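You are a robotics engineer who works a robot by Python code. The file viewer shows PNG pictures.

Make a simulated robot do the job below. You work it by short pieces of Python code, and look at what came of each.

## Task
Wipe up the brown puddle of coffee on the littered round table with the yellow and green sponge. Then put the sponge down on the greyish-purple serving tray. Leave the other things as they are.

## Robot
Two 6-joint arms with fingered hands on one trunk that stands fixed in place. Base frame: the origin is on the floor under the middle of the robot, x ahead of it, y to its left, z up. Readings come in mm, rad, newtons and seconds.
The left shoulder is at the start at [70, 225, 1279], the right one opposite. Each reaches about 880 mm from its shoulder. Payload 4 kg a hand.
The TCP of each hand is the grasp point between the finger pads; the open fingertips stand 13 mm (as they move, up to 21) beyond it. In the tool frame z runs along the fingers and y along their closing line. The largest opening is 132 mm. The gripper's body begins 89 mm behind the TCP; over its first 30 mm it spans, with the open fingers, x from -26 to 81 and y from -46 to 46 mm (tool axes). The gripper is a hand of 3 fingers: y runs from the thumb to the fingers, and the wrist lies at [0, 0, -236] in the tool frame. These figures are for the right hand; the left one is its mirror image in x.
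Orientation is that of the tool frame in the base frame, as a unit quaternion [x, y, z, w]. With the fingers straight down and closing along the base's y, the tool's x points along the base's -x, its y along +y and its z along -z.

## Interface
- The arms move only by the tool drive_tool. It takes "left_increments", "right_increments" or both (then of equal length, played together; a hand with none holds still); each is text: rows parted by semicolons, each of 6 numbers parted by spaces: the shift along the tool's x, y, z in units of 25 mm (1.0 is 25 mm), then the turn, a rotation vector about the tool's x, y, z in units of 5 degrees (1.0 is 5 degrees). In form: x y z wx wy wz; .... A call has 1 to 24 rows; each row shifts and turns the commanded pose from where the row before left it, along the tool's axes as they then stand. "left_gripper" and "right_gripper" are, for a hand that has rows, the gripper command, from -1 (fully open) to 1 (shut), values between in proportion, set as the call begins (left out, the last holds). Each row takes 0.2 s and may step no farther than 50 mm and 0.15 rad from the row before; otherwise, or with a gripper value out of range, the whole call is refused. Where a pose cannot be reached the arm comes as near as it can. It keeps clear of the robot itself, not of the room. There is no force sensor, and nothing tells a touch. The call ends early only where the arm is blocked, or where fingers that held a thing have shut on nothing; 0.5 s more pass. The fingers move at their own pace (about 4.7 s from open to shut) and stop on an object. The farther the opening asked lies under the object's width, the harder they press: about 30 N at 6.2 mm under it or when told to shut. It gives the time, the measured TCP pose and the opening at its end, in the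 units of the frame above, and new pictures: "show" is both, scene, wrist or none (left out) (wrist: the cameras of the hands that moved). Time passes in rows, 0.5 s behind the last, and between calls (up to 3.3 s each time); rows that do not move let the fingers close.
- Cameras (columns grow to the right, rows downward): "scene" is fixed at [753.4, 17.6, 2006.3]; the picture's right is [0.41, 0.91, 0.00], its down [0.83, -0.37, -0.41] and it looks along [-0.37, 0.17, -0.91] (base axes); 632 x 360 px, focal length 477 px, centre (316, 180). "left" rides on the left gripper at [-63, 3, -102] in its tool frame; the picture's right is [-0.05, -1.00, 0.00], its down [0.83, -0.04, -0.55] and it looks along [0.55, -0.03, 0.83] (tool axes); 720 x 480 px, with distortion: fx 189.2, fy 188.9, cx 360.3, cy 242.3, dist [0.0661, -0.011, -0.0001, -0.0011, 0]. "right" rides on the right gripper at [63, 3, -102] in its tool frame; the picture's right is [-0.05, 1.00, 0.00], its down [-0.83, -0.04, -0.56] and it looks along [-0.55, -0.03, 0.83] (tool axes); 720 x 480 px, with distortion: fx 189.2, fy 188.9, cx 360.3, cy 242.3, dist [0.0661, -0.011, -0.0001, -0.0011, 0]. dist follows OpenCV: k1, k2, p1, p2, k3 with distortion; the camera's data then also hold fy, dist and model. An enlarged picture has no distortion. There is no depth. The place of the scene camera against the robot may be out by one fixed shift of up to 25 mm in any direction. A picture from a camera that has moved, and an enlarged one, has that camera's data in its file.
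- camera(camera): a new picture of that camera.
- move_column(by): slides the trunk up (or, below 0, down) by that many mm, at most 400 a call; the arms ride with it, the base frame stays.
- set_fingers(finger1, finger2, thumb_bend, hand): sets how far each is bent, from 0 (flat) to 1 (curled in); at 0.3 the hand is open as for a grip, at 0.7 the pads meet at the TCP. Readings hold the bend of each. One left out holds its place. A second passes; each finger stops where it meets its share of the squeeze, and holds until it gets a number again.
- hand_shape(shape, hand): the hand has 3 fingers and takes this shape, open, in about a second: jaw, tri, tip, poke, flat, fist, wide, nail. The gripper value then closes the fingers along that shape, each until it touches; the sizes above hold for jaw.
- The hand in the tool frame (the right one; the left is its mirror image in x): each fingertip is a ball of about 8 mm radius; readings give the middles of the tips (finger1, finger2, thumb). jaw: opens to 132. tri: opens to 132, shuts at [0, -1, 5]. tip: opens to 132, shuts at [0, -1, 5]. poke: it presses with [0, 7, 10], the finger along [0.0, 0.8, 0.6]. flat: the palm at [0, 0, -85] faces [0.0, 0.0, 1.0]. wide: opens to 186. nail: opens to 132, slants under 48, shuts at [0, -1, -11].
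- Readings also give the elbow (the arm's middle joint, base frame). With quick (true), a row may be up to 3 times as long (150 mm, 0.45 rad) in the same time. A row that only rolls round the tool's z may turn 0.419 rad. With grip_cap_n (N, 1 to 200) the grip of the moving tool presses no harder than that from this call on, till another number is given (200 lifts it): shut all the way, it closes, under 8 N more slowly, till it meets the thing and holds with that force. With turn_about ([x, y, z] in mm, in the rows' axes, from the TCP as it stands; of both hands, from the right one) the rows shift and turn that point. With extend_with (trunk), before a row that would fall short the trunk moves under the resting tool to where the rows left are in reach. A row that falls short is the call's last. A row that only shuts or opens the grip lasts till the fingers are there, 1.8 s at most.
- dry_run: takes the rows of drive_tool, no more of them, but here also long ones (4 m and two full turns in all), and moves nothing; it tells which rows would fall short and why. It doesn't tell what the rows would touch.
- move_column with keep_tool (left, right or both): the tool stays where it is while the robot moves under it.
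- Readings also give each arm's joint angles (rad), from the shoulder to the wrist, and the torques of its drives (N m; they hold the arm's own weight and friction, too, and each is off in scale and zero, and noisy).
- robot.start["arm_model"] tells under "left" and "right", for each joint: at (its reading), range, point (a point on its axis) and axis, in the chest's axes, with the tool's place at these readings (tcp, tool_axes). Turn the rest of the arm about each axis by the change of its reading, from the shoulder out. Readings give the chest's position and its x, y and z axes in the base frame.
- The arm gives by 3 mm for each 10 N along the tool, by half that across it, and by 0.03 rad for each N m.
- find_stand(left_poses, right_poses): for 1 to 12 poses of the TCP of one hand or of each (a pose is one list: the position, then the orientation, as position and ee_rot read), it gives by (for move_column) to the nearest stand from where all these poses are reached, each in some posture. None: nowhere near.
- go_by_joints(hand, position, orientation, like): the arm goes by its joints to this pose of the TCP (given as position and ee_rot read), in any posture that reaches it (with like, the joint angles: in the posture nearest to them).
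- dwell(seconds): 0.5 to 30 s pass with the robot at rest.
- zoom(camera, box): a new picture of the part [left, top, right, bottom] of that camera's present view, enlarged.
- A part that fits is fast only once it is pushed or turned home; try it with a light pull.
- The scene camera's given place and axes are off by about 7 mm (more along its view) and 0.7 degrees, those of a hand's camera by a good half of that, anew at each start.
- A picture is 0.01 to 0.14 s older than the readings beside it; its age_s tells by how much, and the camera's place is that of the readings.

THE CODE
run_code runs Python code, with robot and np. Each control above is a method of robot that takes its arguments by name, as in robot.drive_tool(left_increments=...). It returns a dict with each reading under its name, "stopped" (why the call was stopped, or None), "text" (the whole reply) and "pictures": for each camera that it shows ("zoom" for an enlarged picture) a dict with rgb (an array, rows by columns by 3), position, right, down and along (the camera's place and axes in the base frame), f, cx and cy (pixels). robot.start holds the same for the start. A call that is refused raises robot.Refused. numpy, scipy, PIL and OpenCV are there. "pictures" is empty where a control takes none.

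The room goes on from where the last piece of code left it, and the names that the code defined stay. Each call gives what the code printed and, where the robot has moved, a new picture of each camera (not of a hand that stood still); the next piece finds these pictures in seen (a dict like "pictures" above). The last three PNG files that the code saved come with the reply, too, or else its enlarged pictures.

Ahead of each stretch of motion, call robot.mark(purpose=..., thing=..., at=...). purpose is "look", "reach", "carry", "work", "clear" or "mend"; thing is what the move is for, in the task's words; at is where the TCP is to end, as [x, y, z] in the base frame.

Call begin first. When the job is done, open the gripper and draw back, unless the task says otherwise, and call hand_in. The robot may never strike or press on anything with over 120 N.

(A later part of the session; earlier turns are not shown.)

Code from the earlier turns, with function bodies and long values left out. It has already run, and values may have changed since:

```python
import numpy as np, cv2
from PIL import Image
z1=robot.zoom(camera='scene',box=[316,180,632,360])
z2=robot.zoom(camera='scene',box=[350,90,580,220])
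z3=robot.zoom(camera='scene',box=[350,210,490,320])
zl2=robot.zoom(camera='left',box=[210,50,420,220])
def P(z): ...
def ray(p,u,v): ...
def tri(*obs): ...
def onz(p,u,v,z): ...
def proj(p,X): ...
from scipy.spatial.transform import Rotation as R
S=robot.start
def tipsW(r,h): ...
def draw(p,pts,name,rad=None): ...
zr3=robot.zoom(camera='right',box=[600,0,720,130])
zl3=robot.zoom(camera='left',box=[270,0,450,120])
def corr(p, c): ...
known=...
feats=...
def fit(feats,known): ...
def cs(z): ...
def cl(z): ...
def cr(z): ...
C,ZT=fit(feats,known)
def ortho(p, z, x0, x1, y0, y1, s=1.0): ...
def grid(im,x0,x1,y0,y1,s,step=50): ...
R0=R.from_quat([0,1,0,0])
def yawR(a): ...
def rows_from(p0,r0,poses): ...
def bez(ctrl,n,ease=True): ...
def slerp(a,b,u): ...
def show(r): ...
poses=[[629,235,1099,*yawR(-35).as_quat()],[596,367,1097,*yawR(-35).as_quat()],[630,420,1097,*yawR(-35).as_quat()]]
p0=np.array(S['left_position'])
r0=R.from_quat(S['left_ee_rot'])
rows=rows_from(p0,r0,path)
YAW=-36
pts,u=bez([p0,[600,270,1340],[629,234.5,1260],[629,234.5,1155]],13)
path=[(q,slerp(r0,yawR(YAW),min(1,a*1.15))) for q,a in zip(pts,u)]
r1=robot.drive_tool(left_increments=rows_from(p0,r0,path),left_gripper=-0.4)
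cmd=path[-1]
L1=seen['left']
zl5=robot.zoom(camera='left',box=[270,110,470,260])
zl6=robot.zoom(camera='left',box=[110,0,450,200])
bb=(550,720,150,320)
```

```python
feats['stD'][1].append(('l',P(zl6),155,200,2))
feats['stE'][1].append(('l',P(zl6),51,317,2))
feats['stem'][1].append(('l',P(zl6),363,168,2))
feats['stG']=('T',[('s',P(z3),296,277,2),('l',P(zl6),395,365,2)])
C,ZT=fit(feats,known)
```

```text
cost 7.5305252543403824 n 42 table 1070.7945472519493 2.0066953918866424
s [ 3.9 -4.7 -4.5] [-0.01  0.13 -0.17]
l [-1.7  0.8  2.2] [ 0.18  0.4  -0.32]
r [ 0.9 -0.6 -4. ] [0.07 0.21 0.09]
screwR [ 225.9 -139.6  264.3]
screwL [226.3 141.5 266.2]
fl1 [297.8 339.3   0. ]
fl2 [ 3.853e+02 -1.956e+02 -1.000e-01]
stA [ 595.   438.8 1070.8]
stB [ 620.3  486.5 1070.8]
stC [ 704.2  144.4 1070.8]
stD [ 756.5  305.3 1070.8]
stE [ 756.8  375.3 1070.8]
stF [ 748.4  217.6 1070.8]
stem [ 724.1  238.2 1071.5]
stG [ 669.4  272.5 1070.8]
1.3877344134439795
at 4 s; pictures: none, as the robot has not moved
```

```python
def go(path,**k):
    global cmd
    r=robot.drive_tool(left_increments=rows_from(cmd[0],cmd[1],path),**k)
    cmd=(np.array(path[-1][0],float),path[-1][1]);return r
G=np.array([629,234.8,1091.5])
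pts,u=bez([cmd[0],G],5)
r2=go([(q,yawR(YAW)) for q in pts]);show(r2)
if not r2['stopped']:
    r3=go([cmd],left_gripper=1,grip_cap_n=18);show(r3)
```

```text
t 5.2
stopped None
left_position [628.6, 235.3, 1091.3]
left_ee_rot [0.308, 0.951, 0.001, -0.001]
left_finger_gap 90.1
left_bend [0.42, 0.42, 0.43]
left_fingertips [[-11.4, 54.3, 5.1], [12.2, 53.4, 4.7], [0.6, -55.8, 3.7]]
left_joint angles [2.354, 0.021, 0.0, 1.354, -0.023, -0.981, 0.941]
left_joint torques [23.12, 0.08, -0.02, -5.49, -0.05, 0.08, 0.03]
left_elbow [320.3, 233.3, 1484.2]
chest position [25.8, -0.7, 1279.2]
t 7.9
stopped None
left_position [628.6, 235.4, 1091.6]
left_ee_rot [0.308, 0.951, 0.001, 0.0]
left_finger_gap 36.9
left_bend [0.63, 0.63, 0.58]
left_fingertips [[-11.5, 20.8, 3.1], [11.8, 20.7, 3.4], [0.2, -25.2, 2.0]]
left_joint angles [2.356, 0.023, 0.0, 1.356, -0.023, -0.981, 0.941]
left_joint torques [22.86, 0.12, -0.41, -5.49, 0.0, 0.07, 0.02]
left_elbow [318.6, 232.8, 1483.9]
chest position [25.7, -0.7, 1279.2]
at 8 s; pictures: scene, left
```

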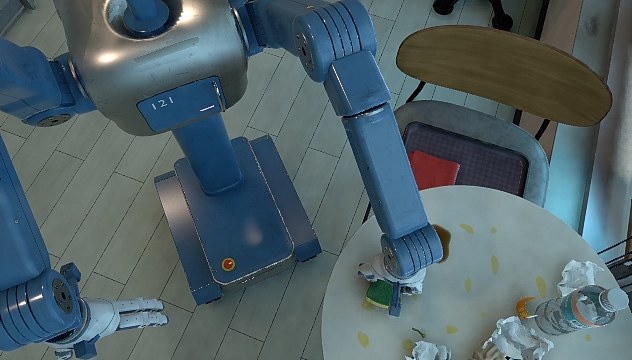

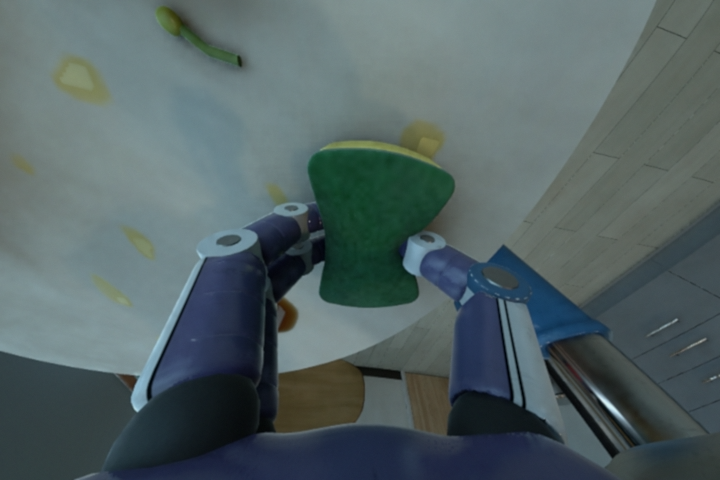

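```python
zr6=robot.zoom(camera='right',box=[600,150,720,270]);show(zr6)
zl7=robot.zoom(camera='left',box=[240,120,520,320])
zs7=robot.zoom(camera='scene',box=[340,230,460,330])
```

```text
t None
stopped None
left_position None
left_ee_rot None
left_finger_gap None
left_bend None
left_fingertips None
left_joint angles None
left_joint torques None
left_elbow None
chest position None
at 8 s; pictures: 029_zoom.png, 030_zoom.png, 031_zoom.png
```

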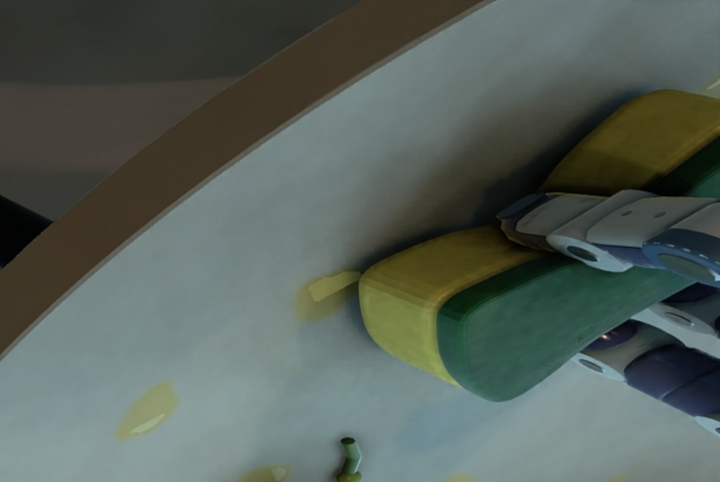

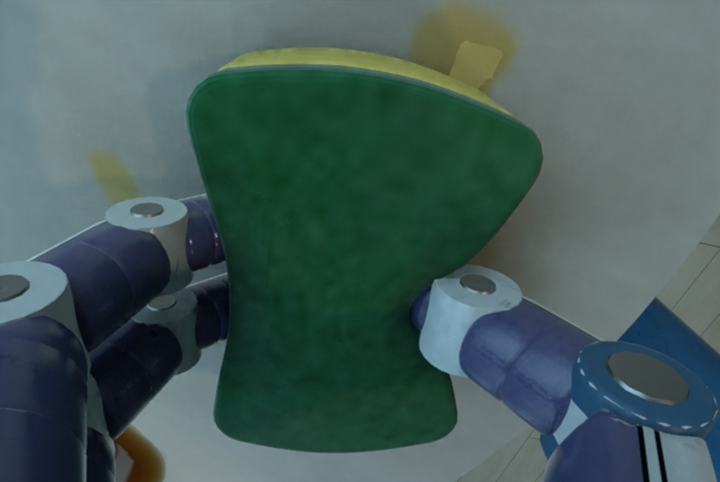

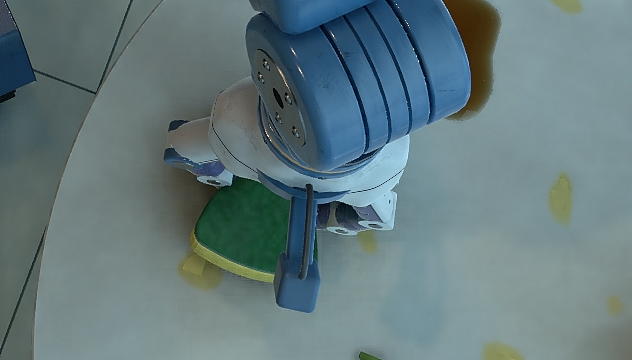

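```python
ea=np.array([np.cos(np.radians(YAW)),np.sin(np.radians(YAW)),0]);eb=np.array([-ea[1],ea[0],0])
def AB(a,b,z): return a*ea+b*eb+np.array([0,0,z])
# puddle outline
im=P(z3)['rgb'].astype(int);m=(im[...,0]-im[...,2]>25);m[:,:315]=0;m[:,430:]=0;m[190:]=0
vs,us=np.nonzero(m);q=np.array([onz(cs(z3),u_,v_,ZT) for u_,v_ in list(zip(us,vs))[::7]])
print('a',(q@ea).min(),(q@ea).max(),'b',(q@eb).min(),(q@eb).max())
a0=((q@ea).min()+(q@ea).max())/2
ZW=1087.5;Rw=yawR(YAW)
st=AB(a0,580,ZW)
robot.mark(purpose='carry',thing='yellow and green sponge',at=st.round(1).tolist())
pts,u=bez([cmd[0],cmd[0]+[0,0,28],st+[0,0,32],st],9)
r4=go([(p,Rw) for p in pts],left_gripper=0.32,show='wrist');show(r4)
```

```text
a 230.24549996999346 307.2834710997319 b 617.2422453469866 671.7867085798971
t 10.4
stopped None
left_position [557.6, 310.6, 1087.2]
left_ee_rot [0.309, 0.951, 0.002, 0.0]
left_finger_gap 40.4
left_bend [0.57, 0.58, 0.57]
left_fingertips [[-12.3, 28.8, 5.3], [11.1, 28.5, 5.4], [-0.1, -30.3, 5.4]]
left_joint angles [2.538, 0.272, 0.0, 1.672, -0.298, -0.848, 0.981]
left_joint torques [16.96, -4.43, -0.21, -4.06, -0.01, 0.03, 0.09]
left_elbow [270.0, 309.7, 1515.6]
chest position [22.8, 0.0, 1278.7]
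at 10 s; pictures: scene, left
```

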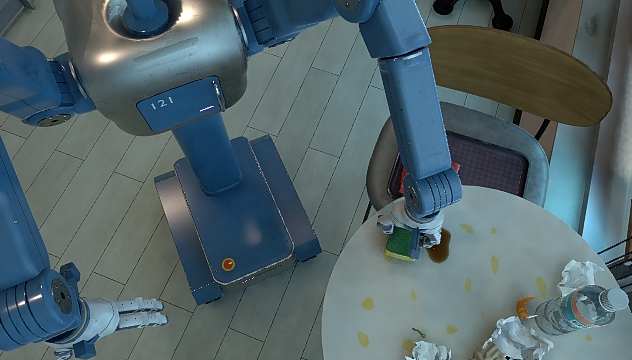

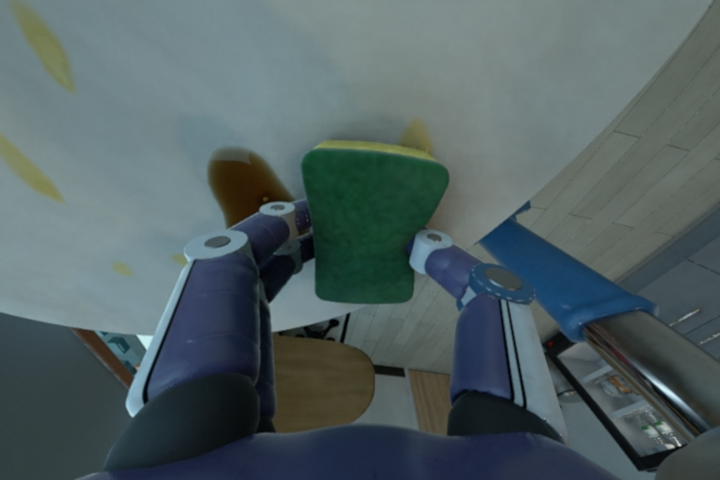

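```python
zr7=robot.zoom(camera='right',box=[630,100,720,220])
zl8=robot.zoom(camera='left',box=[190,110,490,320])
zs8=robot.zoom(camera='scene',box=[360,200,480,280])
```

```text
at 10 s; pictures: 034_zoom.png, 035_zoom.png, 036_zoom.png
```

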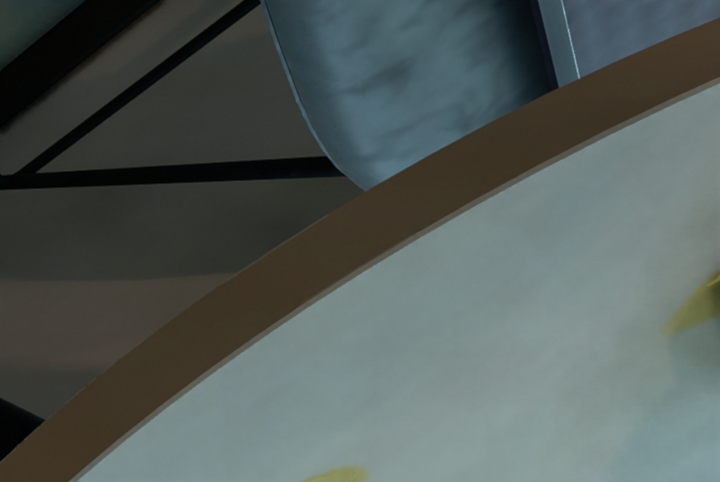

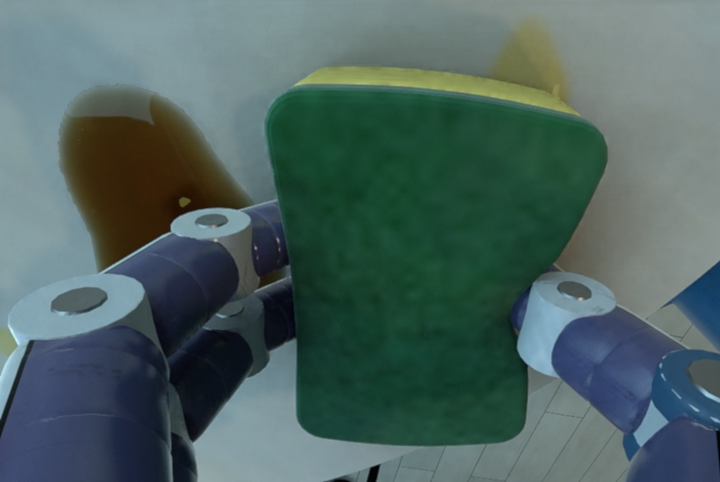

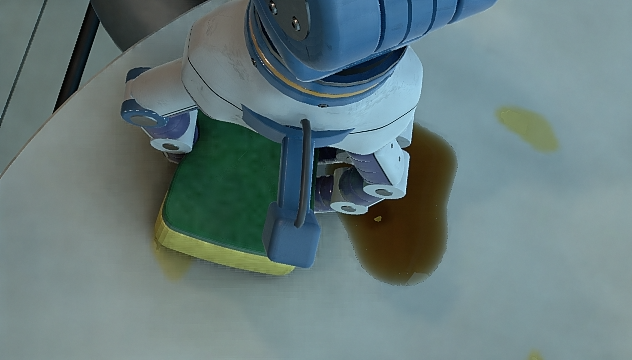

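```python
ZW=1088.0
en=AB(a0,700,ZW)
robot.mark(purpose='work',thing='brown puddle of coffee',at=en.round(1).tolist())
pts,u=bez([AB(a0,580,ZW),en],22)
r5=go([(p,Rw) for p in pts]);show(r5)
zl9=robot.zoom(camera='left',box=[220,90,580,330])
zs9=robot.zoom(camera='scene',box=[385,195,525,285])
```

```text
t 15.3
stopped None
left_position [628.4, 408.7, 1089.9]
left_ee_rot [0.311, 0.95, 0.0, 0.0]
left_finger_gap 42.0
left_bend [0.57, 0.57, 0.57]
left_fingertips [[-12.3, 28.8, 5.3], [11.8, 28.7, 5.7], [0.5, -32.8, 4.4]]
left_joint angles [2.302, 0.4, 0.0, 1.176, -0.291, -1.082, 0.77]
left_joint torques [20.84, -5.4, -0.06, -5.97, -0.1, 0.09, -0.06]
left_elbow [308.8, 348.2, 1453.0]
chest position [22.9, 0.2, 1278.7]
at 15 s; pictures: scene, left, 038_zoom.png, 039_zoom.png
```

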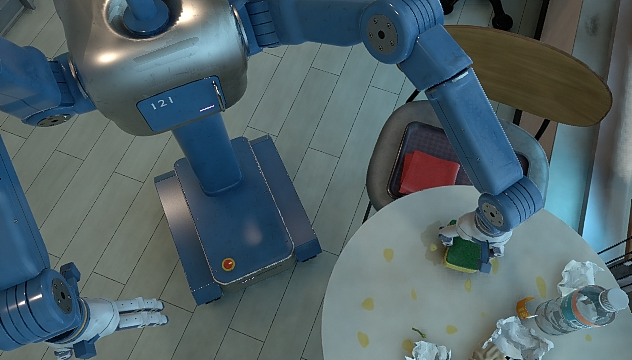

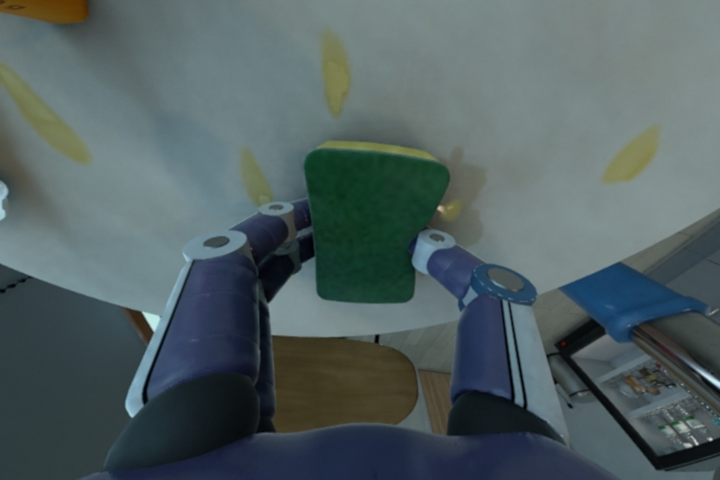

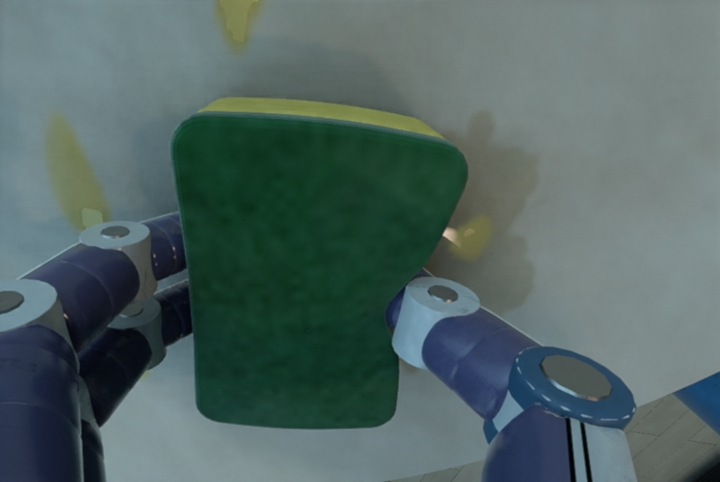

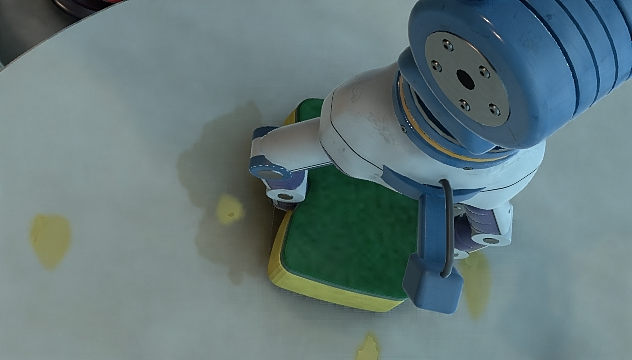

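```python
en=AB(a0,580,1087.2)
robot.mark(purpose='work',thing='brown puddle of coffee',at=en.round(1).tolist())
pts,u=bez([AB(a0,700,1086.3),en],22)
r6=go([(p,Rw) for p in pts]);show(r6)
zl10=robot.zoom(camera='left',box=[110,80,470,320])
zs10=robot.zoom(camera='scene',box=[385,195,525,285])
```

```text
t 20.0
stopped None
left_position [558.7, 310.3, 1087.3]
left_ee_rot [0.309, 0.951, 0.003, 0.001]
left_finger_gap 41.9
left_bend [0.56, 0.57, 0.57]
left_fingertips [[-11.5, 30.5, 6.0], [12.1, 29.4, 6.2], [0.2, -32.4, 4.8]]
left_joint angles [2.534, 0.269, 0.0, 1.672, -0.297, -0.845, 0.981]
left_joint torques [17.08, -4.12, -0.08, -3.81, 0.43, -0.09, 0.04]
left_elbow [273.4, 309.9, 1515.8]
chest position [23.3, 0.2, 1278.5]
at 20 s; pictures: scene, left, 042_zoom.png, 043_zoom.png
```

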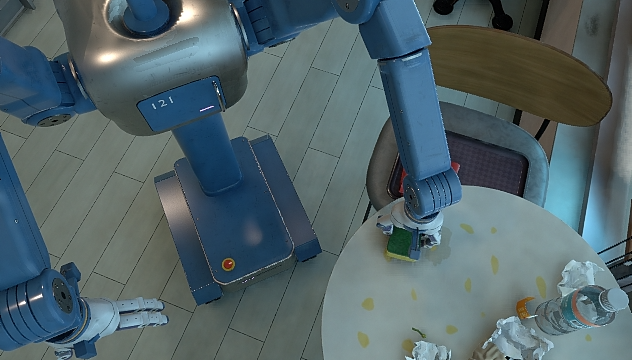

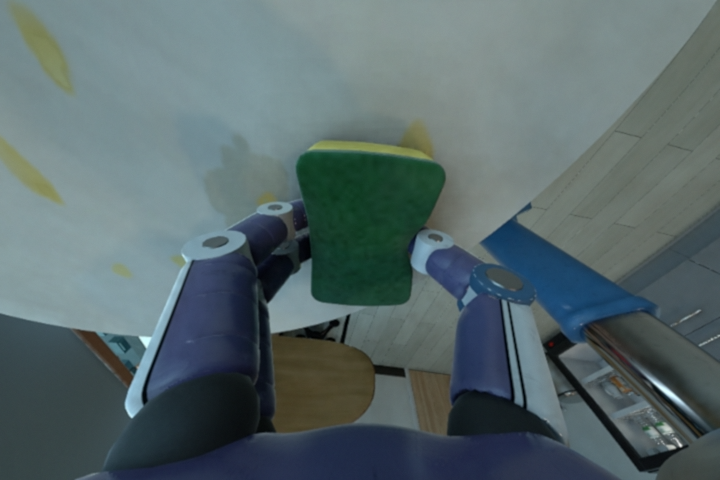

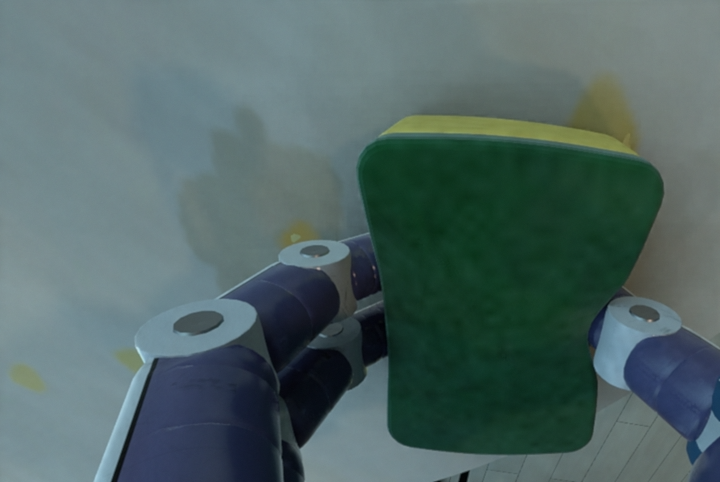

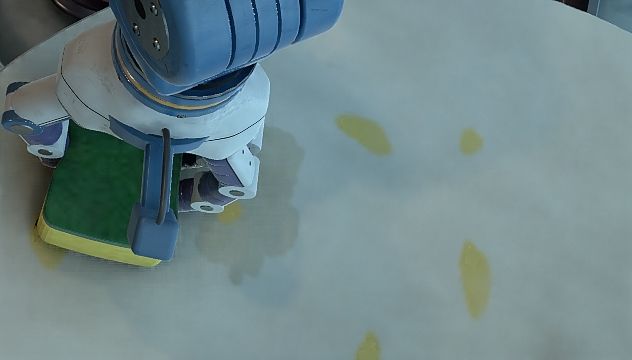

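```python
def patch(z,u,v,r=4): return P(z)['rgb'][v-r:v+r+1,u-r:u+r+1].reshape(-1,3).mean(0)
for z in (zs9,zs10):
    print([ (patch(z,*a)/patch(z,*b)).round(3) for a,b in (((212,250),(208,270)),((243,265),(222,278)),((252,262),(256,288)))])
print((patch(zs10,290,225)/patch(zs10,310,225)).round(3),(patch(zs10,290,155)/patch(zs10,314,160)).round(3))
bb=(520,680,290,450)
def enh(im): return np.clip((im.astype(float)-np.median(im.reshape(-1,3),0))*4+140,0,255).astype(np.uint8)
Image.fromarray(np.hstack([grid(enh(ortho(cs(z),ZT,*bb,3)),*bb,3,20) for z in (z3,zs9,zs10)])).save('a.png')
```

```text
[array([0.901, 0.87 , 0.799]), array([0.834, 0.791, 0.718]), array([0.792, 0.735, 0.654])]
[array([0.913, 0.89 , 0.841]), array([0.897, 0.906, 0.876]), array([0.972, 0.938, 0.883])]
[0.895 0.887 0.851] [0.938 0.91  0.862]
at 20 s; pictures: a.png
```

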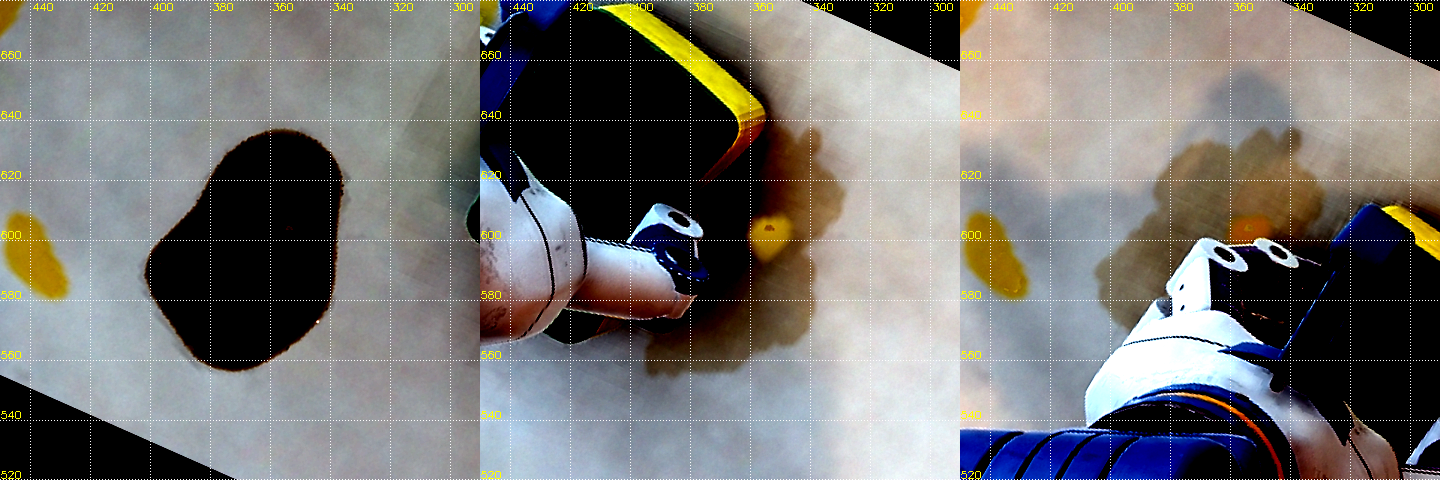

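```python
robot.mark(purpose='work',thing='brown puddle of coffee',at=en.round(1).tolist())
far=AB(a0,690,1085.8)
p1,_=bez([AB(a0,580,1086.6),far],12);p2,_=bez([far,AB(a0,580,1086.8)],12)
r7=go([(p,Rw) for p in np.vstack([p1,p2])]);show(r7)
zl11=robot.zoom(camera='left',box=[110,80,470,320])
zs11=robot.zoom(camera='scene',box=[385,195,525,285])
prs=(((212,250),(208,270)),((243,265),(222,278)),((252,262),(256,288)),((290,225),(310,225)),((290,155),(314,160)))
for z in (zs10,zs11): print([(patch(z,*a)/patch(z,*b)).round(3) for a,b in prs])
```

```text
t 25.1
stopped None
left_position [558.8, 311.5, 1084.6]
left_ee_rot [0.309, 0.951, 0.003, 0.001]
left_finger_gap 41.9
left_bend [0.56, 0.56, 0.57]
left_fingertips [[-11.5, 30.5, 6.0], [12.1, 29.4, 6.2], [0.2, -32.4, 4.8]]
left_joint angles [2.536, 0.271, 0.0, 1.676, -0.302, -0.843, 0.983]
left_joint torques [16.6, -4.03, -0.1, -3.59, 0.41, -0.15, 0.05]
left_elbow [271.4, 311.8, 1517.8]
chest position [23.3, 0.1, 1278.5]
[array([0.913, 0.89 , 0.841]), array([0.897, 0.906, 0.876]), array([0.972, 0.938, 0.883]), array([0.895, 0.887, 0.851]), array([0.938, 0.91 , 0.862])]
[array([0.933, 0.92 , 0.884]), array([0.907, 0.924, 0.91 ]), array([0.997, 0.971, 0.92 ]), array([0.913, 0.911, 0.888]), array([0.954, 0.94 , 0.904])]
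at 25 s; pictures: scene, 046_zoom.png, 047_zoom.png
```

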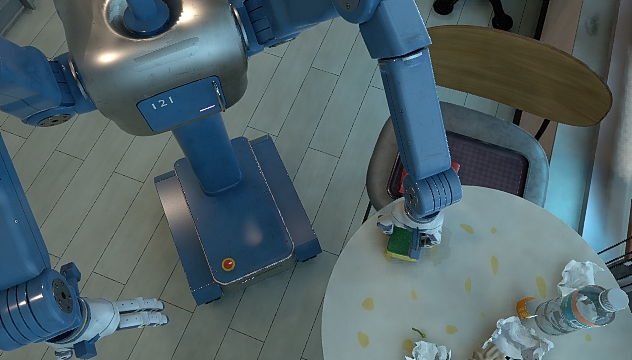

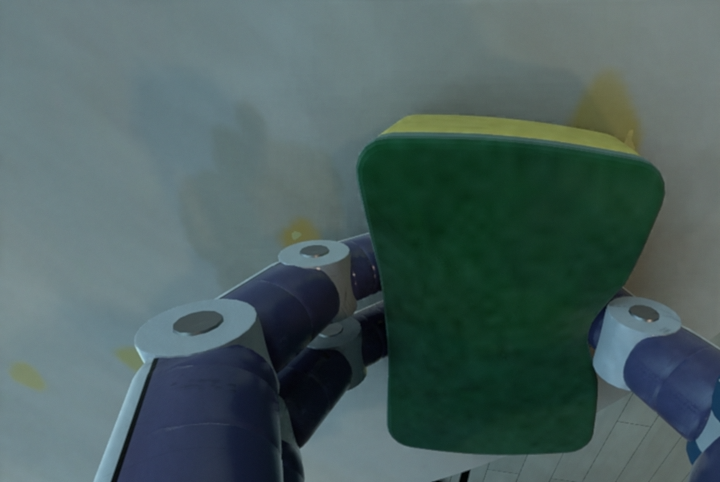

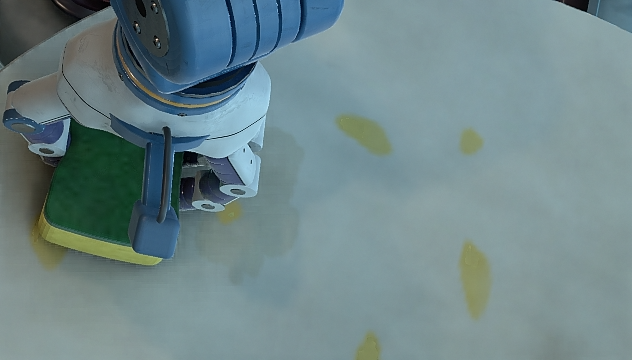

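```python
r8=robot.dwell(seconds=3);print(r8['t'])
zs12=robot.zoom(camera='scene',box=[385,195,525,285])
for z in (zs11,zs12): print([(patch(z,*a)/patch(z,*b)).round(3) for a,b in prs])
```

```text
28.1
[array([0.933, 0.92 , 0.884]), array([0.907, 0.924, 0.91 ]), array([0.997, 0.971, 0.92 ]), array([0.913, 0.911, 0.888]), array([0.954, 0.94 , 0.904])]
[array([0.947, 0.935, 0.9  ]), array([0.92 , 0.942, 0.934]), array([1.008, 0.984, 0.943]), array([0.927, 0.932, 0.911]), array([0.964, 0.951, 0.925])]
at 28 s; pictures: scene, 050_zoom.png
```

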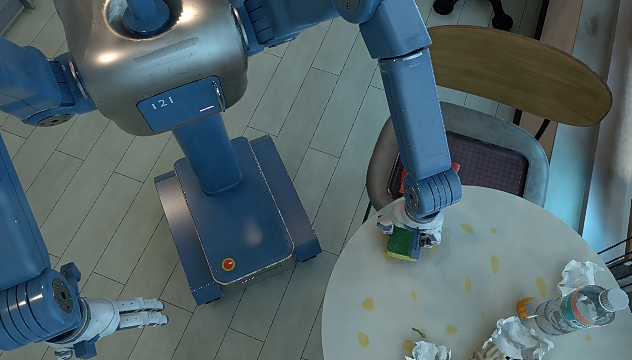

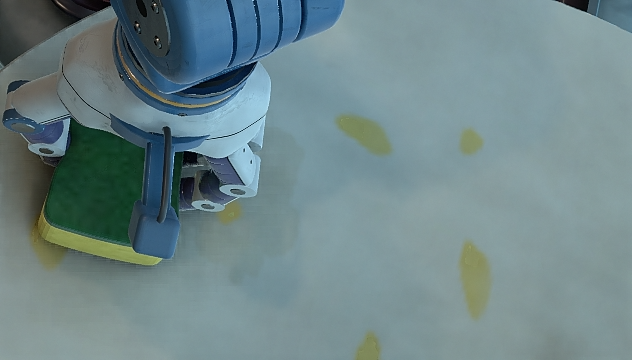

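```python
T=np.array([422,720,1060.]);Rt=yawR(-44)
pts,u=bez([cmd[0],cmd[0]+[0,0,110],[480,500,1170],[422,720,1150],T],15)
path=[(q,slerp(Rw,Rt,a)) for q,a in zip(pts,u)]
print(np.c_[pts,np.hypot(pts[:,0]-785,pts[:,1]-350)].round())
print(robot.dry_run(left_increments=rows_from(cmd[0],cmd[1],path))['text'])
print(robot.dry_run(left_increments=rows_from(cmd[0],cmd[1],path+[(T-[0,0,k],Rt) for k in (20,40,60,80)]))['text'])
e=np.array([onz(cs(z1),*a,ZT) for a in ((12,300),(50,145),(160,42),(290,11),(450,55),(565,152),(630,270))])
A_=np.c_[2*e[:,:2],np.ones(len(e))];s_=np.linalg.lstsq(A_,(e[:,:2]**2).sum(1),rcond=None)[0];print('table',s_[:2],np.sqrt(s_[2]+s_[0]**2+s_[1]**2))
```

```text
[[ 558.  312. 1100.  230.]
 [ 554.  322. 1123.  233.]
 [ 543.  351. 1146.  242.]
 [ 530.  386. 1157.  258.]
 [ 517.  422. 1162.  278.]
 [ 504.  459. 1163.  302.]
 [ 491.  495. 1161.  328.]
 [ 479.  532. 1157.  356.]
 [ 467.  569. 1151.  386.]
 [ 456.  605. 1143.  417.]
 [ 445.  641. 1132.  448.]
 [ 435.  675. 1117.  478.]
 [ 426.  705. 1095.  505.]
 [ 422.  718. 1073.  517.]
 [ 422.  720. 1060.  518.]]
every row is in reach
left fingertips at the last pose, as now bent (base frame): [[451.0, 734.0, 1052.0], [433.0, 750.0, 1052.0], [399.0, 697.0, 1053.0]]
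every row is in reach
left fingertips at the last pose, as now bent (base frame): [[451.0, 734.0, 972.0], [434.0, 750.0, 972.0], [399.0, 697.0, 973.0]]
table [777.33250415 353.37027681] 298.3367274398528
at 28 s; pictures: scene
```

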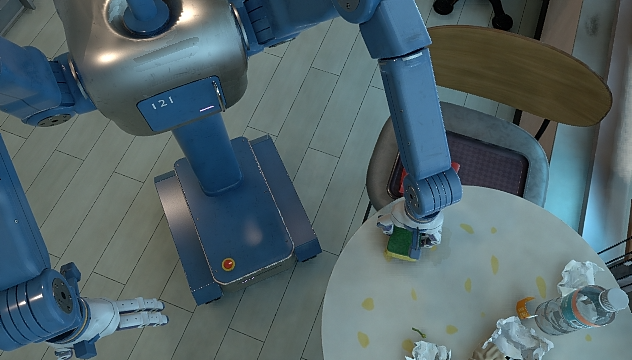

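```python
robot.mark(purpose='carry',thing='yellow and green sponge',at=[422,720,735])
r9=go(path);show(r9)
zs13=robot.zoom(camera='scene',box=[350,190,510,300])
zl13=robot.zoom(camera='left',box=[200,20,560,260])
```

```text
t 32.1
stopped None
left_position [423.0, 720.4, 1058.8]
left_ee_rot [0.375, 0.927, -0.003, -0.002]
left_finger_gap 41.9
left_bend [0.56, 0.56, 0.57]
left_fingertips [[-11.5, 30.5, 6.0], [12.1, 29.4, 6.2], [0.2, -32.4, 4.8]]
left_joint angles [2.618, 1.215, 0.0, 0.96, -0.976, -1.323, 0.213]
left_joint torques [11.85, -19.42, -0.12, -3.69, -0.01, -0.01, 0.07]
left_elbow [150.6, 527.7, 1360.5]
chest position [23.6, 0.2, 1278.5]
at 32 s; pictures: scene, left, 056_zoom.png, 057_zoom.png
```

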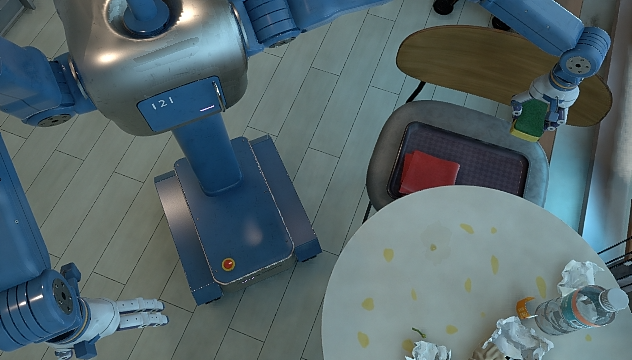

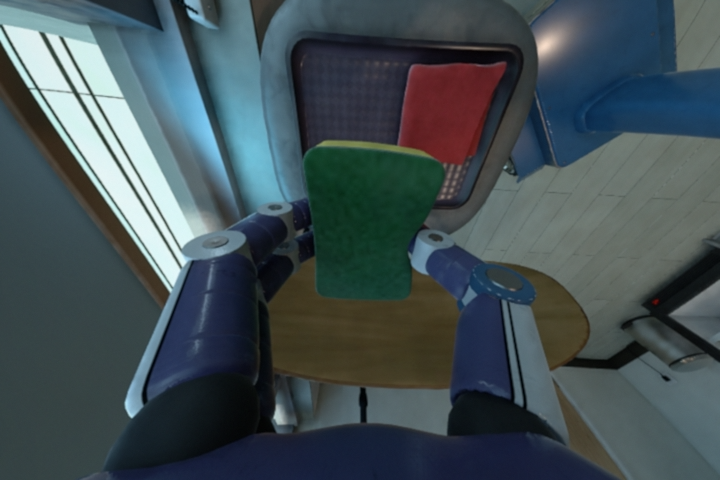

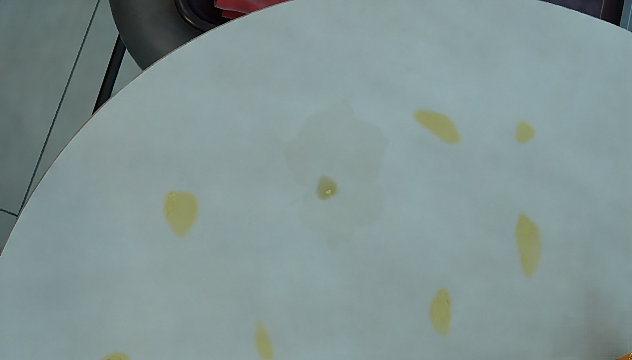

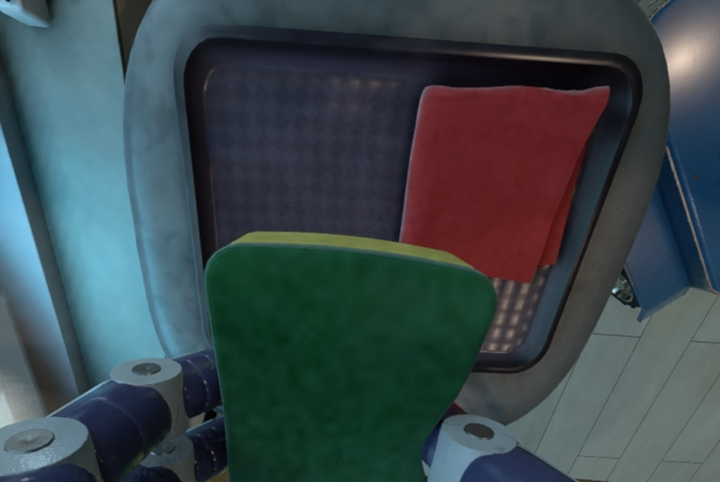

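```python
zs14=robot.zoom(camera='scene',box=[440,125,545,200])
zl14=robot.zoom(camera='left',box=[280,25,450,150])
from scipy.ndimage import gaussian_filter as gf
def hp(im): 
    g=im.astype(float).mean(2);return (gf(g,1.2)-gf(g,7))/gf(g,7)
def ncc(a,b): a=a-a.mean();b=b-b.mean();return (a*b).sum()/np.sqrt((a*a).sum()*(b*b).sum())
for z in range(694,742,2):
    b1=(470,530,680,740);b2=(340,440,690,770)
    print(z,round(ncc(hp(ortho(cl(zl14),z,*b1)),hp(ortho(cl(zl2),z,*b1))),2),round(ncc(hp(ortho(cl(zl14),z,*b1)),hp(ortho(cl(zl3),z,*b1))),2),round(ncc(hp(ortho(cs(zs14),z,*b2)),hp(ortho(cl(zl2),z,*b2))),2))
print('napkin',tri((cl(zl2),408,210),(cr(zr3),590,275),(cl(zl13),423,87)),tri((cs(z2),135,279),(cl(zl2),487,296),(cr(zr3),563,75),(cl(zl13),610,86)),tri((cs(z2),180,166),(cl(zl2),408,366),(cl(zl13),533,283)),tri((cs(z2),153,177),(cl(zl2),430,368),(cl(zl13),556,265)))
bb=(150,650,400,900)
Image.fromarray(np.hstack([grid(cv2.convertScaleAbs(ortho(p,718,*bb,1.4),alpha=2),*bb,1.4) for p in (cl(zl2),cl(zl13))])).save('a.png')
Image.fromarray(cv2.convertScaleAbs(P(zl14)['rgb'],alpha=2)).save('b.png');Image.fromarray(cv2.convertScaleAbs(P(zs14)['rgb'],alpha=2)).save('c.png')
```

```text
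694 0.14 0.16 0.07
696 0.21 0.22 0.12
698 0.26 0.29 0.17
700 0.33 0.35 0.22
702 0.41 0.43 0.28
704 0.48 0.5 0.34
706 0.55 0.56 0.4
708 0.61 0.63 0.46
710 0.68 0.69 0.51
712 0.74 0.75 0.54
714 0.79 0.8 0.56
716 0.83 0.84 0.57
718 0.87 0.87 0.57
720 0.89 0.89 0.57
722 0.9 0.9 0.57
724 0.89 0.88 0.58
726 0.87 0.85 0.59
728 0.83 0.81 0.53
730 0.77 0.75 0.43
732 0.7 0.68 0.33
734 0.63 0.59 0.24
736 0.55 0.51 0.15
738 0.46 0.42 0.07
740 0.37 0.32 0.01
napkin (array([458.5, 571.9, 721.4]), [1.2, 2.3, 3.3]) (array([362.6, 463. , 737.4]), [2.5, 2.5, 2.5, 3.5]) (array([263.1, 573.4, 740.8]), [1.1, 1.9, 1.1]) (array([258. , 544.1, 727.9]), [0.3, 0.4, 0.4])
at 32 s; pictures: a.png, b.png, c.png
```

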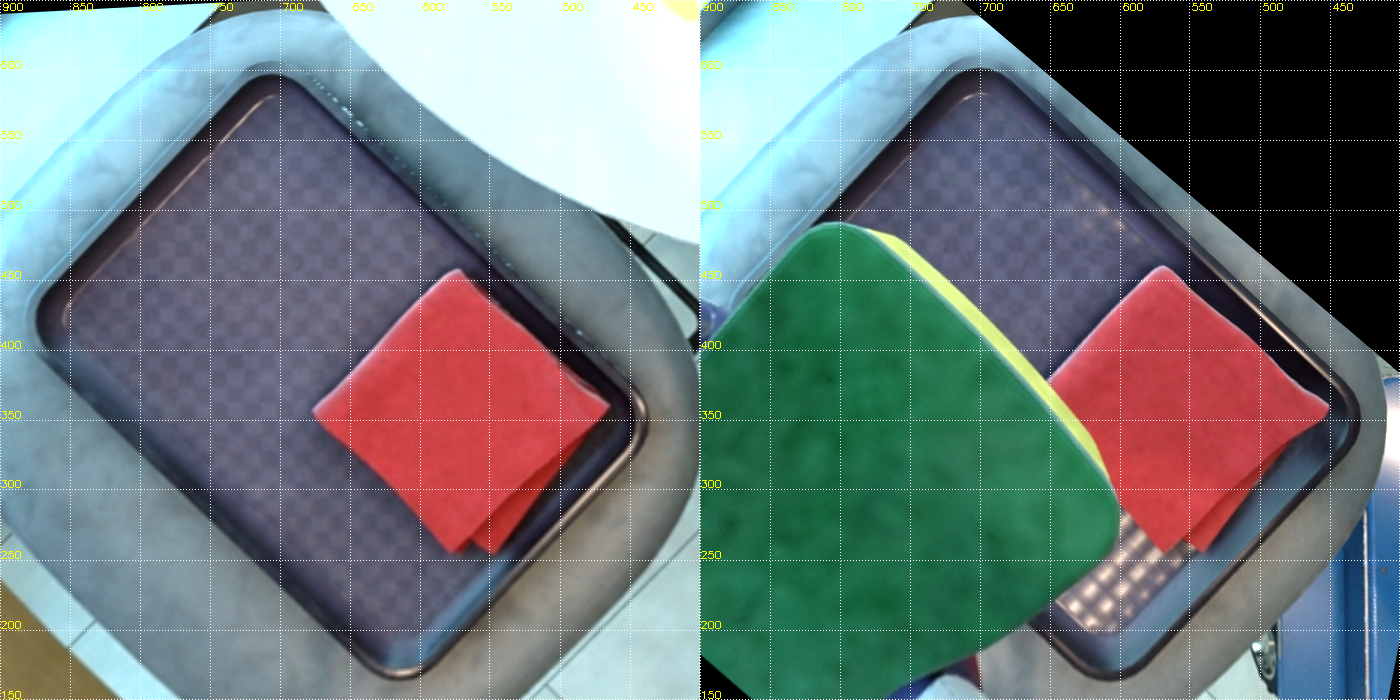

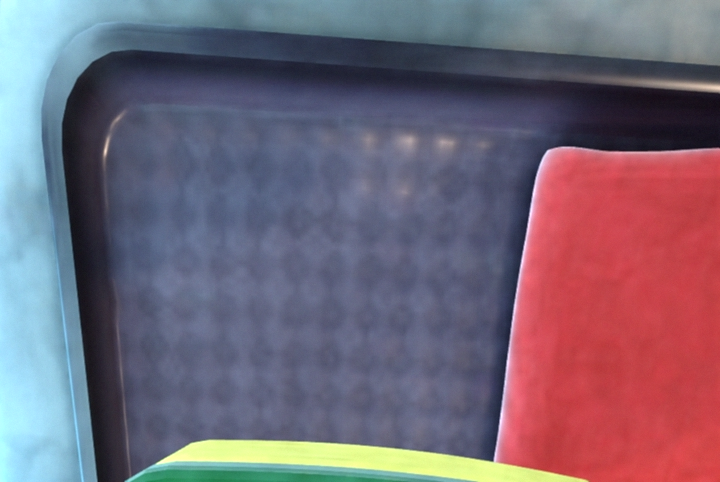

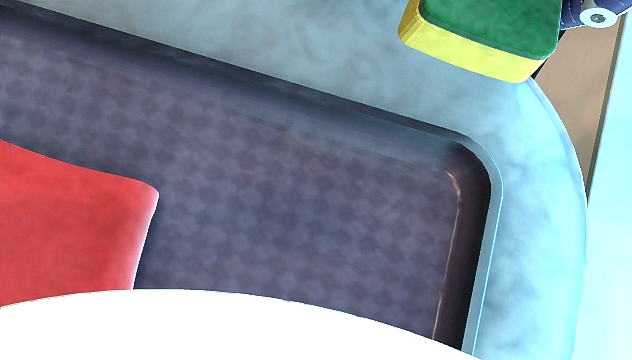

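```python
Ln=corr(robot.camera(camera='left')['pictures']['left'],C['l']);L0=corr(S['pictures']['left'],C['l']);S0=corr(S['pictures']['scene'],C['s'])
def wood(p):
    hsv=cv2.cvtColor(cv2.GaussianBlur(p['rgb'],(3,3),0),cv2.COLOR_RGB2HSV);m=((hsv[...,0]<40)&(hsv[...,0]>10)&(hsv[...,1]>60)).astype(np.uint8)
    return cv2.dilate(m,np.ones((3,3),np.uint8))
g=np.mgrid[-60:560:8,480:1120:8,800:1200:6].reshape(3,-1).T.astype(float)
def projN(p,X):
    d=X-p['position'];c=np.c_[d@p['right'],d@p['down'],d@p['along']]
    K=np.array([[p['f'],0,p['cx']],[0,p.get('fy',p['f']),p['cy']],[0,0,1]])
    x=c[:,0]/c[:,2];y=c[:,1]/c[:,2]
    if p.get('dist') is not None:
        k1,k2=p['dist'][:2];r2=x*x+y*y;f=1+k1*r2+k2*r2**2;x=x*f;y=y*f
    return np.c_[p['cx']+p['f']*x,p['cy']+p['f']*y]
mn=wood(Ln);cv2.fillPoly(mn,[np.array([(130,330),(170,275),(240,255),(500,260),(540,370),(450,388),(270,375),(150,365)])],1)
m0=wood(L0);cv2.fillPoly(m0,[np.array([(190,190),(230,185),(270,230),(262,252),(225,225)])],1)
ms=wood(S0);cv2.fillPoly(ms,[np.array([(450,70),(470,28),(505,32),(470,72)])],1)
ok=np.ones(len(g),bool)
for p,m in ((Ln,mn),(L0,m0),(S0,ms)):
    uv=projN(p,g).round().astype(int);ins=(uv[:,0]>=0)&(uv[:,0]<m.shape[1])&(uv[:,1]>=0)&(uv[:,1]<m.shape[0])
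    v=np.zeros(len(g),bool);v[ins]=m[uv[ins,1],uv[ins,0]]>0;ok&=v
H=g[ok];print(len(H),H.min(0),H.max(0))
for y in range(560,1060,50):
    h=H[(H[:,1]>=y)&(H[:,1]<y+50)]
    if len(h): print(y,h.min(0),h.max(0))
def segd(a,b):
    a=np.array(a,float);b=np.array(b,float);t=np.clip((H-a)@(b-a)/((b-a)@(b-a)),0,1);return np.linalg.norm(H-a-t[:,None]*(b-a),axis=1).min()
print(segd([70,225,1004],[150,528,1085]),segd([150,528,1085],[423,720,1020]),segd([150,528,1060],[423,720,980]),segd([423,720,1020],[423,720,740]))
```

```text
code26:19: RuntimeWarning: invalid value encountered in cast
  uv=projN(p,g).round().astype(int);ins=(uv[:,0]>=0)&(uv[:,0]<m.shape[1])&(uv[:,1]>=0)&(uv[:,1]<m.shape[0])
79093 [-60. 552. 800.] [ 476. 1112. 1196.]
560 [ 20. 560. 854.] [ 308.  608. 1172.]
610 [-36. 616. 800.] [ 348.  656. 1190.]
660 [-60. 664. 800.] [ 412.  704. 1196.]
710 [-60. 712. 800.] [ 444.  752. 1196.]
760 [-60. 760. 800.] [ 476.  808. 1196.]
810 [-60. 816. 800.] [ 468.  856. 1184.]
860 [-60. 864. 800.] [ 468.  904. 1094.]
910 [-52. 912. 800.] [ 460.  952. 1076.]
960 [-12. 960. 800.] [ 460. 1008. 1040.]
1010 [  12. 1016.  800.] [ 444. 1056.  980.]
77.07788269017254 26.405339622780303 33.743175404220196 62.0403094769844
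at 32 s; pictures: none, as the robot has not moved
```

```python
zs15=robot.zoom(camera='scene',box=[380,10,630,150])
zl15=robot.zoom(camera='left',box=[440,230,620,400])
zl16=robot.zoom(camera='left',box=[240,270,480,430])
```

```text
at 32 s; pictures: 062_zoom.png, 063_zoom.png, 064_zoom.png
```

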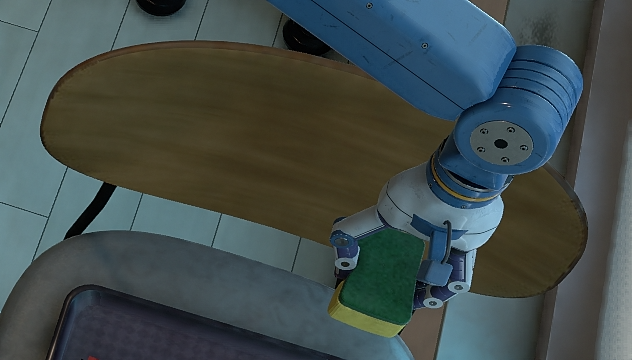

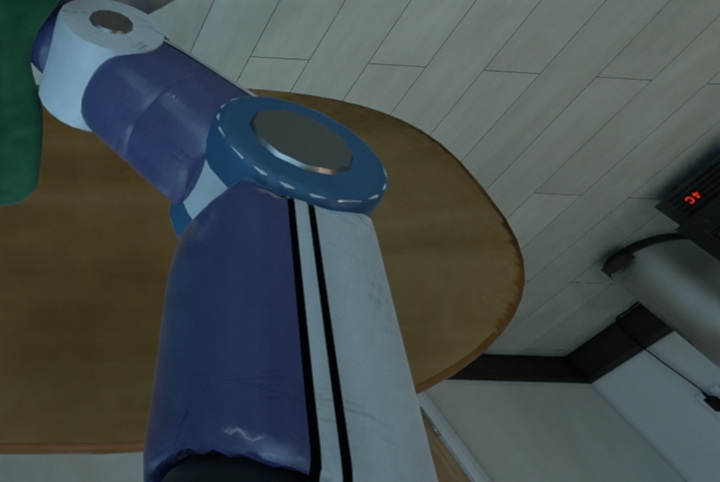

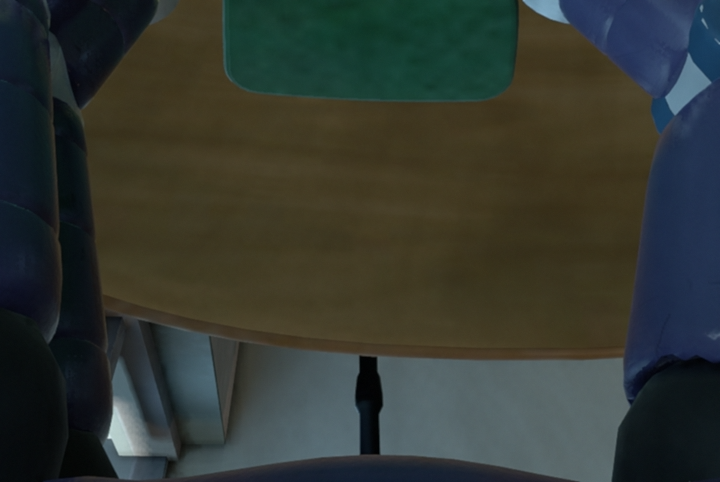

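```python
cur=[(cl(zl15),[(440,145),(490,197),(521,255),(523,290),(505,325),(470,362),(418,392)]),(cl(zl15),[(418,392),(280,432),(142,452),(0,452)]),(cl(zl16),[(622,358),(480,360),(360,355),(240,341),(150,322),(106,310)])]
rs=[]
for p,c in cur:
    c=np.array(c,float)
    for i in range(len(c)-1):
        for t in np.linspace(0,1,30): rs.append((p,*(c[i]*(1-t)+c[i+1]*t)))
Hs=[]
for uv in [(40,130),(48,95),(70,70),(110,51),(160,42),(220,41),(280,47),(350,62)]:
    res_=[tri((cs(zs15),*uv),o) for o in rs];d=np.array([r[1][0] for r in res_])
    idx=[i for i in range(len(d)) if d[i]<2.5 and d[i]<=d[max(0,i-8):i+9].min()]
    print(uv,[(res_[i][0].tolist(),d[i],proj(L0,res_[i][0]).round().tolist()) for i in idx]);Hs+=[res_[i][0] for i in idx]
H=np.array(Hs)
print(segd([70,225,1004],[150,528,1085]),segd([150,528,1085],[423,720,1020]),segd([150,528,1060],[423,720,980]),segd([423,720,1020],[423,720,740]))
```

```text
(40, 130) [([59.3, 580.9, 923.3], np.float64(0.0), [328.0, 244.0])]
(48, 95) [([49.0, 588.6, 967.3], np.float64(0.2), [325.0, 252.0])]
(70, 70) [([49.2, 609.3, 997.1], np.float64(0.2), [318.0, 257.0]), ([49.0, 609.6, 997.2], np.float64(0.2), [318.0, 257.0])]
(110, 51) [([59.4, 647.1, 1019.6], np.float64(0.1), [306.0, 258.0]), ([59.4, 647.1, 1019.6], np.float64(0.1), [306.0, 258.0])]
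(160, 42) [([78.6, 692.9, 1031.7], np.float64(0.4), [292.0, 255.0]), ([77.4, 694.5, 1030.7], np.float64(0.4), [292.0, 255.0])]
(220, 41) [([107.5, 746.0, 1039.5], np.float64(0.2), [274.0, 249.0])]
(280, 47) [([142.5, 795.0, 1044.3], np.float64(0.3), [256.0, 241.0]), ([142.5, 795.0, 1044.3], np.float64(0.3), [256.0, 241.0]), ([142.5, 795.1, 1044.3], np.float64(0.4), [256.0, 241.0])]
(350, 62) [([188.1, 849.3, 1043.9], np.float64(0.5), [233.0, 228.0]), ([188.2, 850.0, 1044.1], np.float64(0.2), [233.0, 228.0])]
156.51434439053816 156.51434439053816 143.96784363183323 269.1982726541907
at 32 s; pictures: none, as the robot has not moved
```

```python
robot.mark(purpose='carry',thing='yellow and green sponge',at=[423,720,741])
r10=robot.move_column(by=-285);show(r10);print(r10['right_position'])
zl17=robot.zoom(camera='left',box=[160,0,600,290])
zs17=robot.zoom(camera='scene',box=[410,110,560,205])
```

```text
t 36.2
stopped None
left_position [421.6, 719.1, 773.8]
left_ee_rot [0.374, 0.927, -0.004, -0.001]
left_finger_gap 41.9
left_bend [0.56, 0.56, 0.57]
left_fingertips [[-11.5, 30.5, 6.0], [12.1, 29.4, 6.2], [0.2, -32.4, 4.8]]
left_joint angles [2.578, 1.189, 0.0, 0.941, -0.93, -1.314, 0.202]
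left_joint torques [11.67, -20.12, 0.12, -4.32, 0.03, 0.12, -0.01]
left_elbow [161.1, 523.8, 1078.4]
chest position [18.8, -0.8, 992.4]
[545.8, -224.3, 955.2]
at 36 s; pictures: scene, right, left, 066_zoom.png, 067_zoom.png
```

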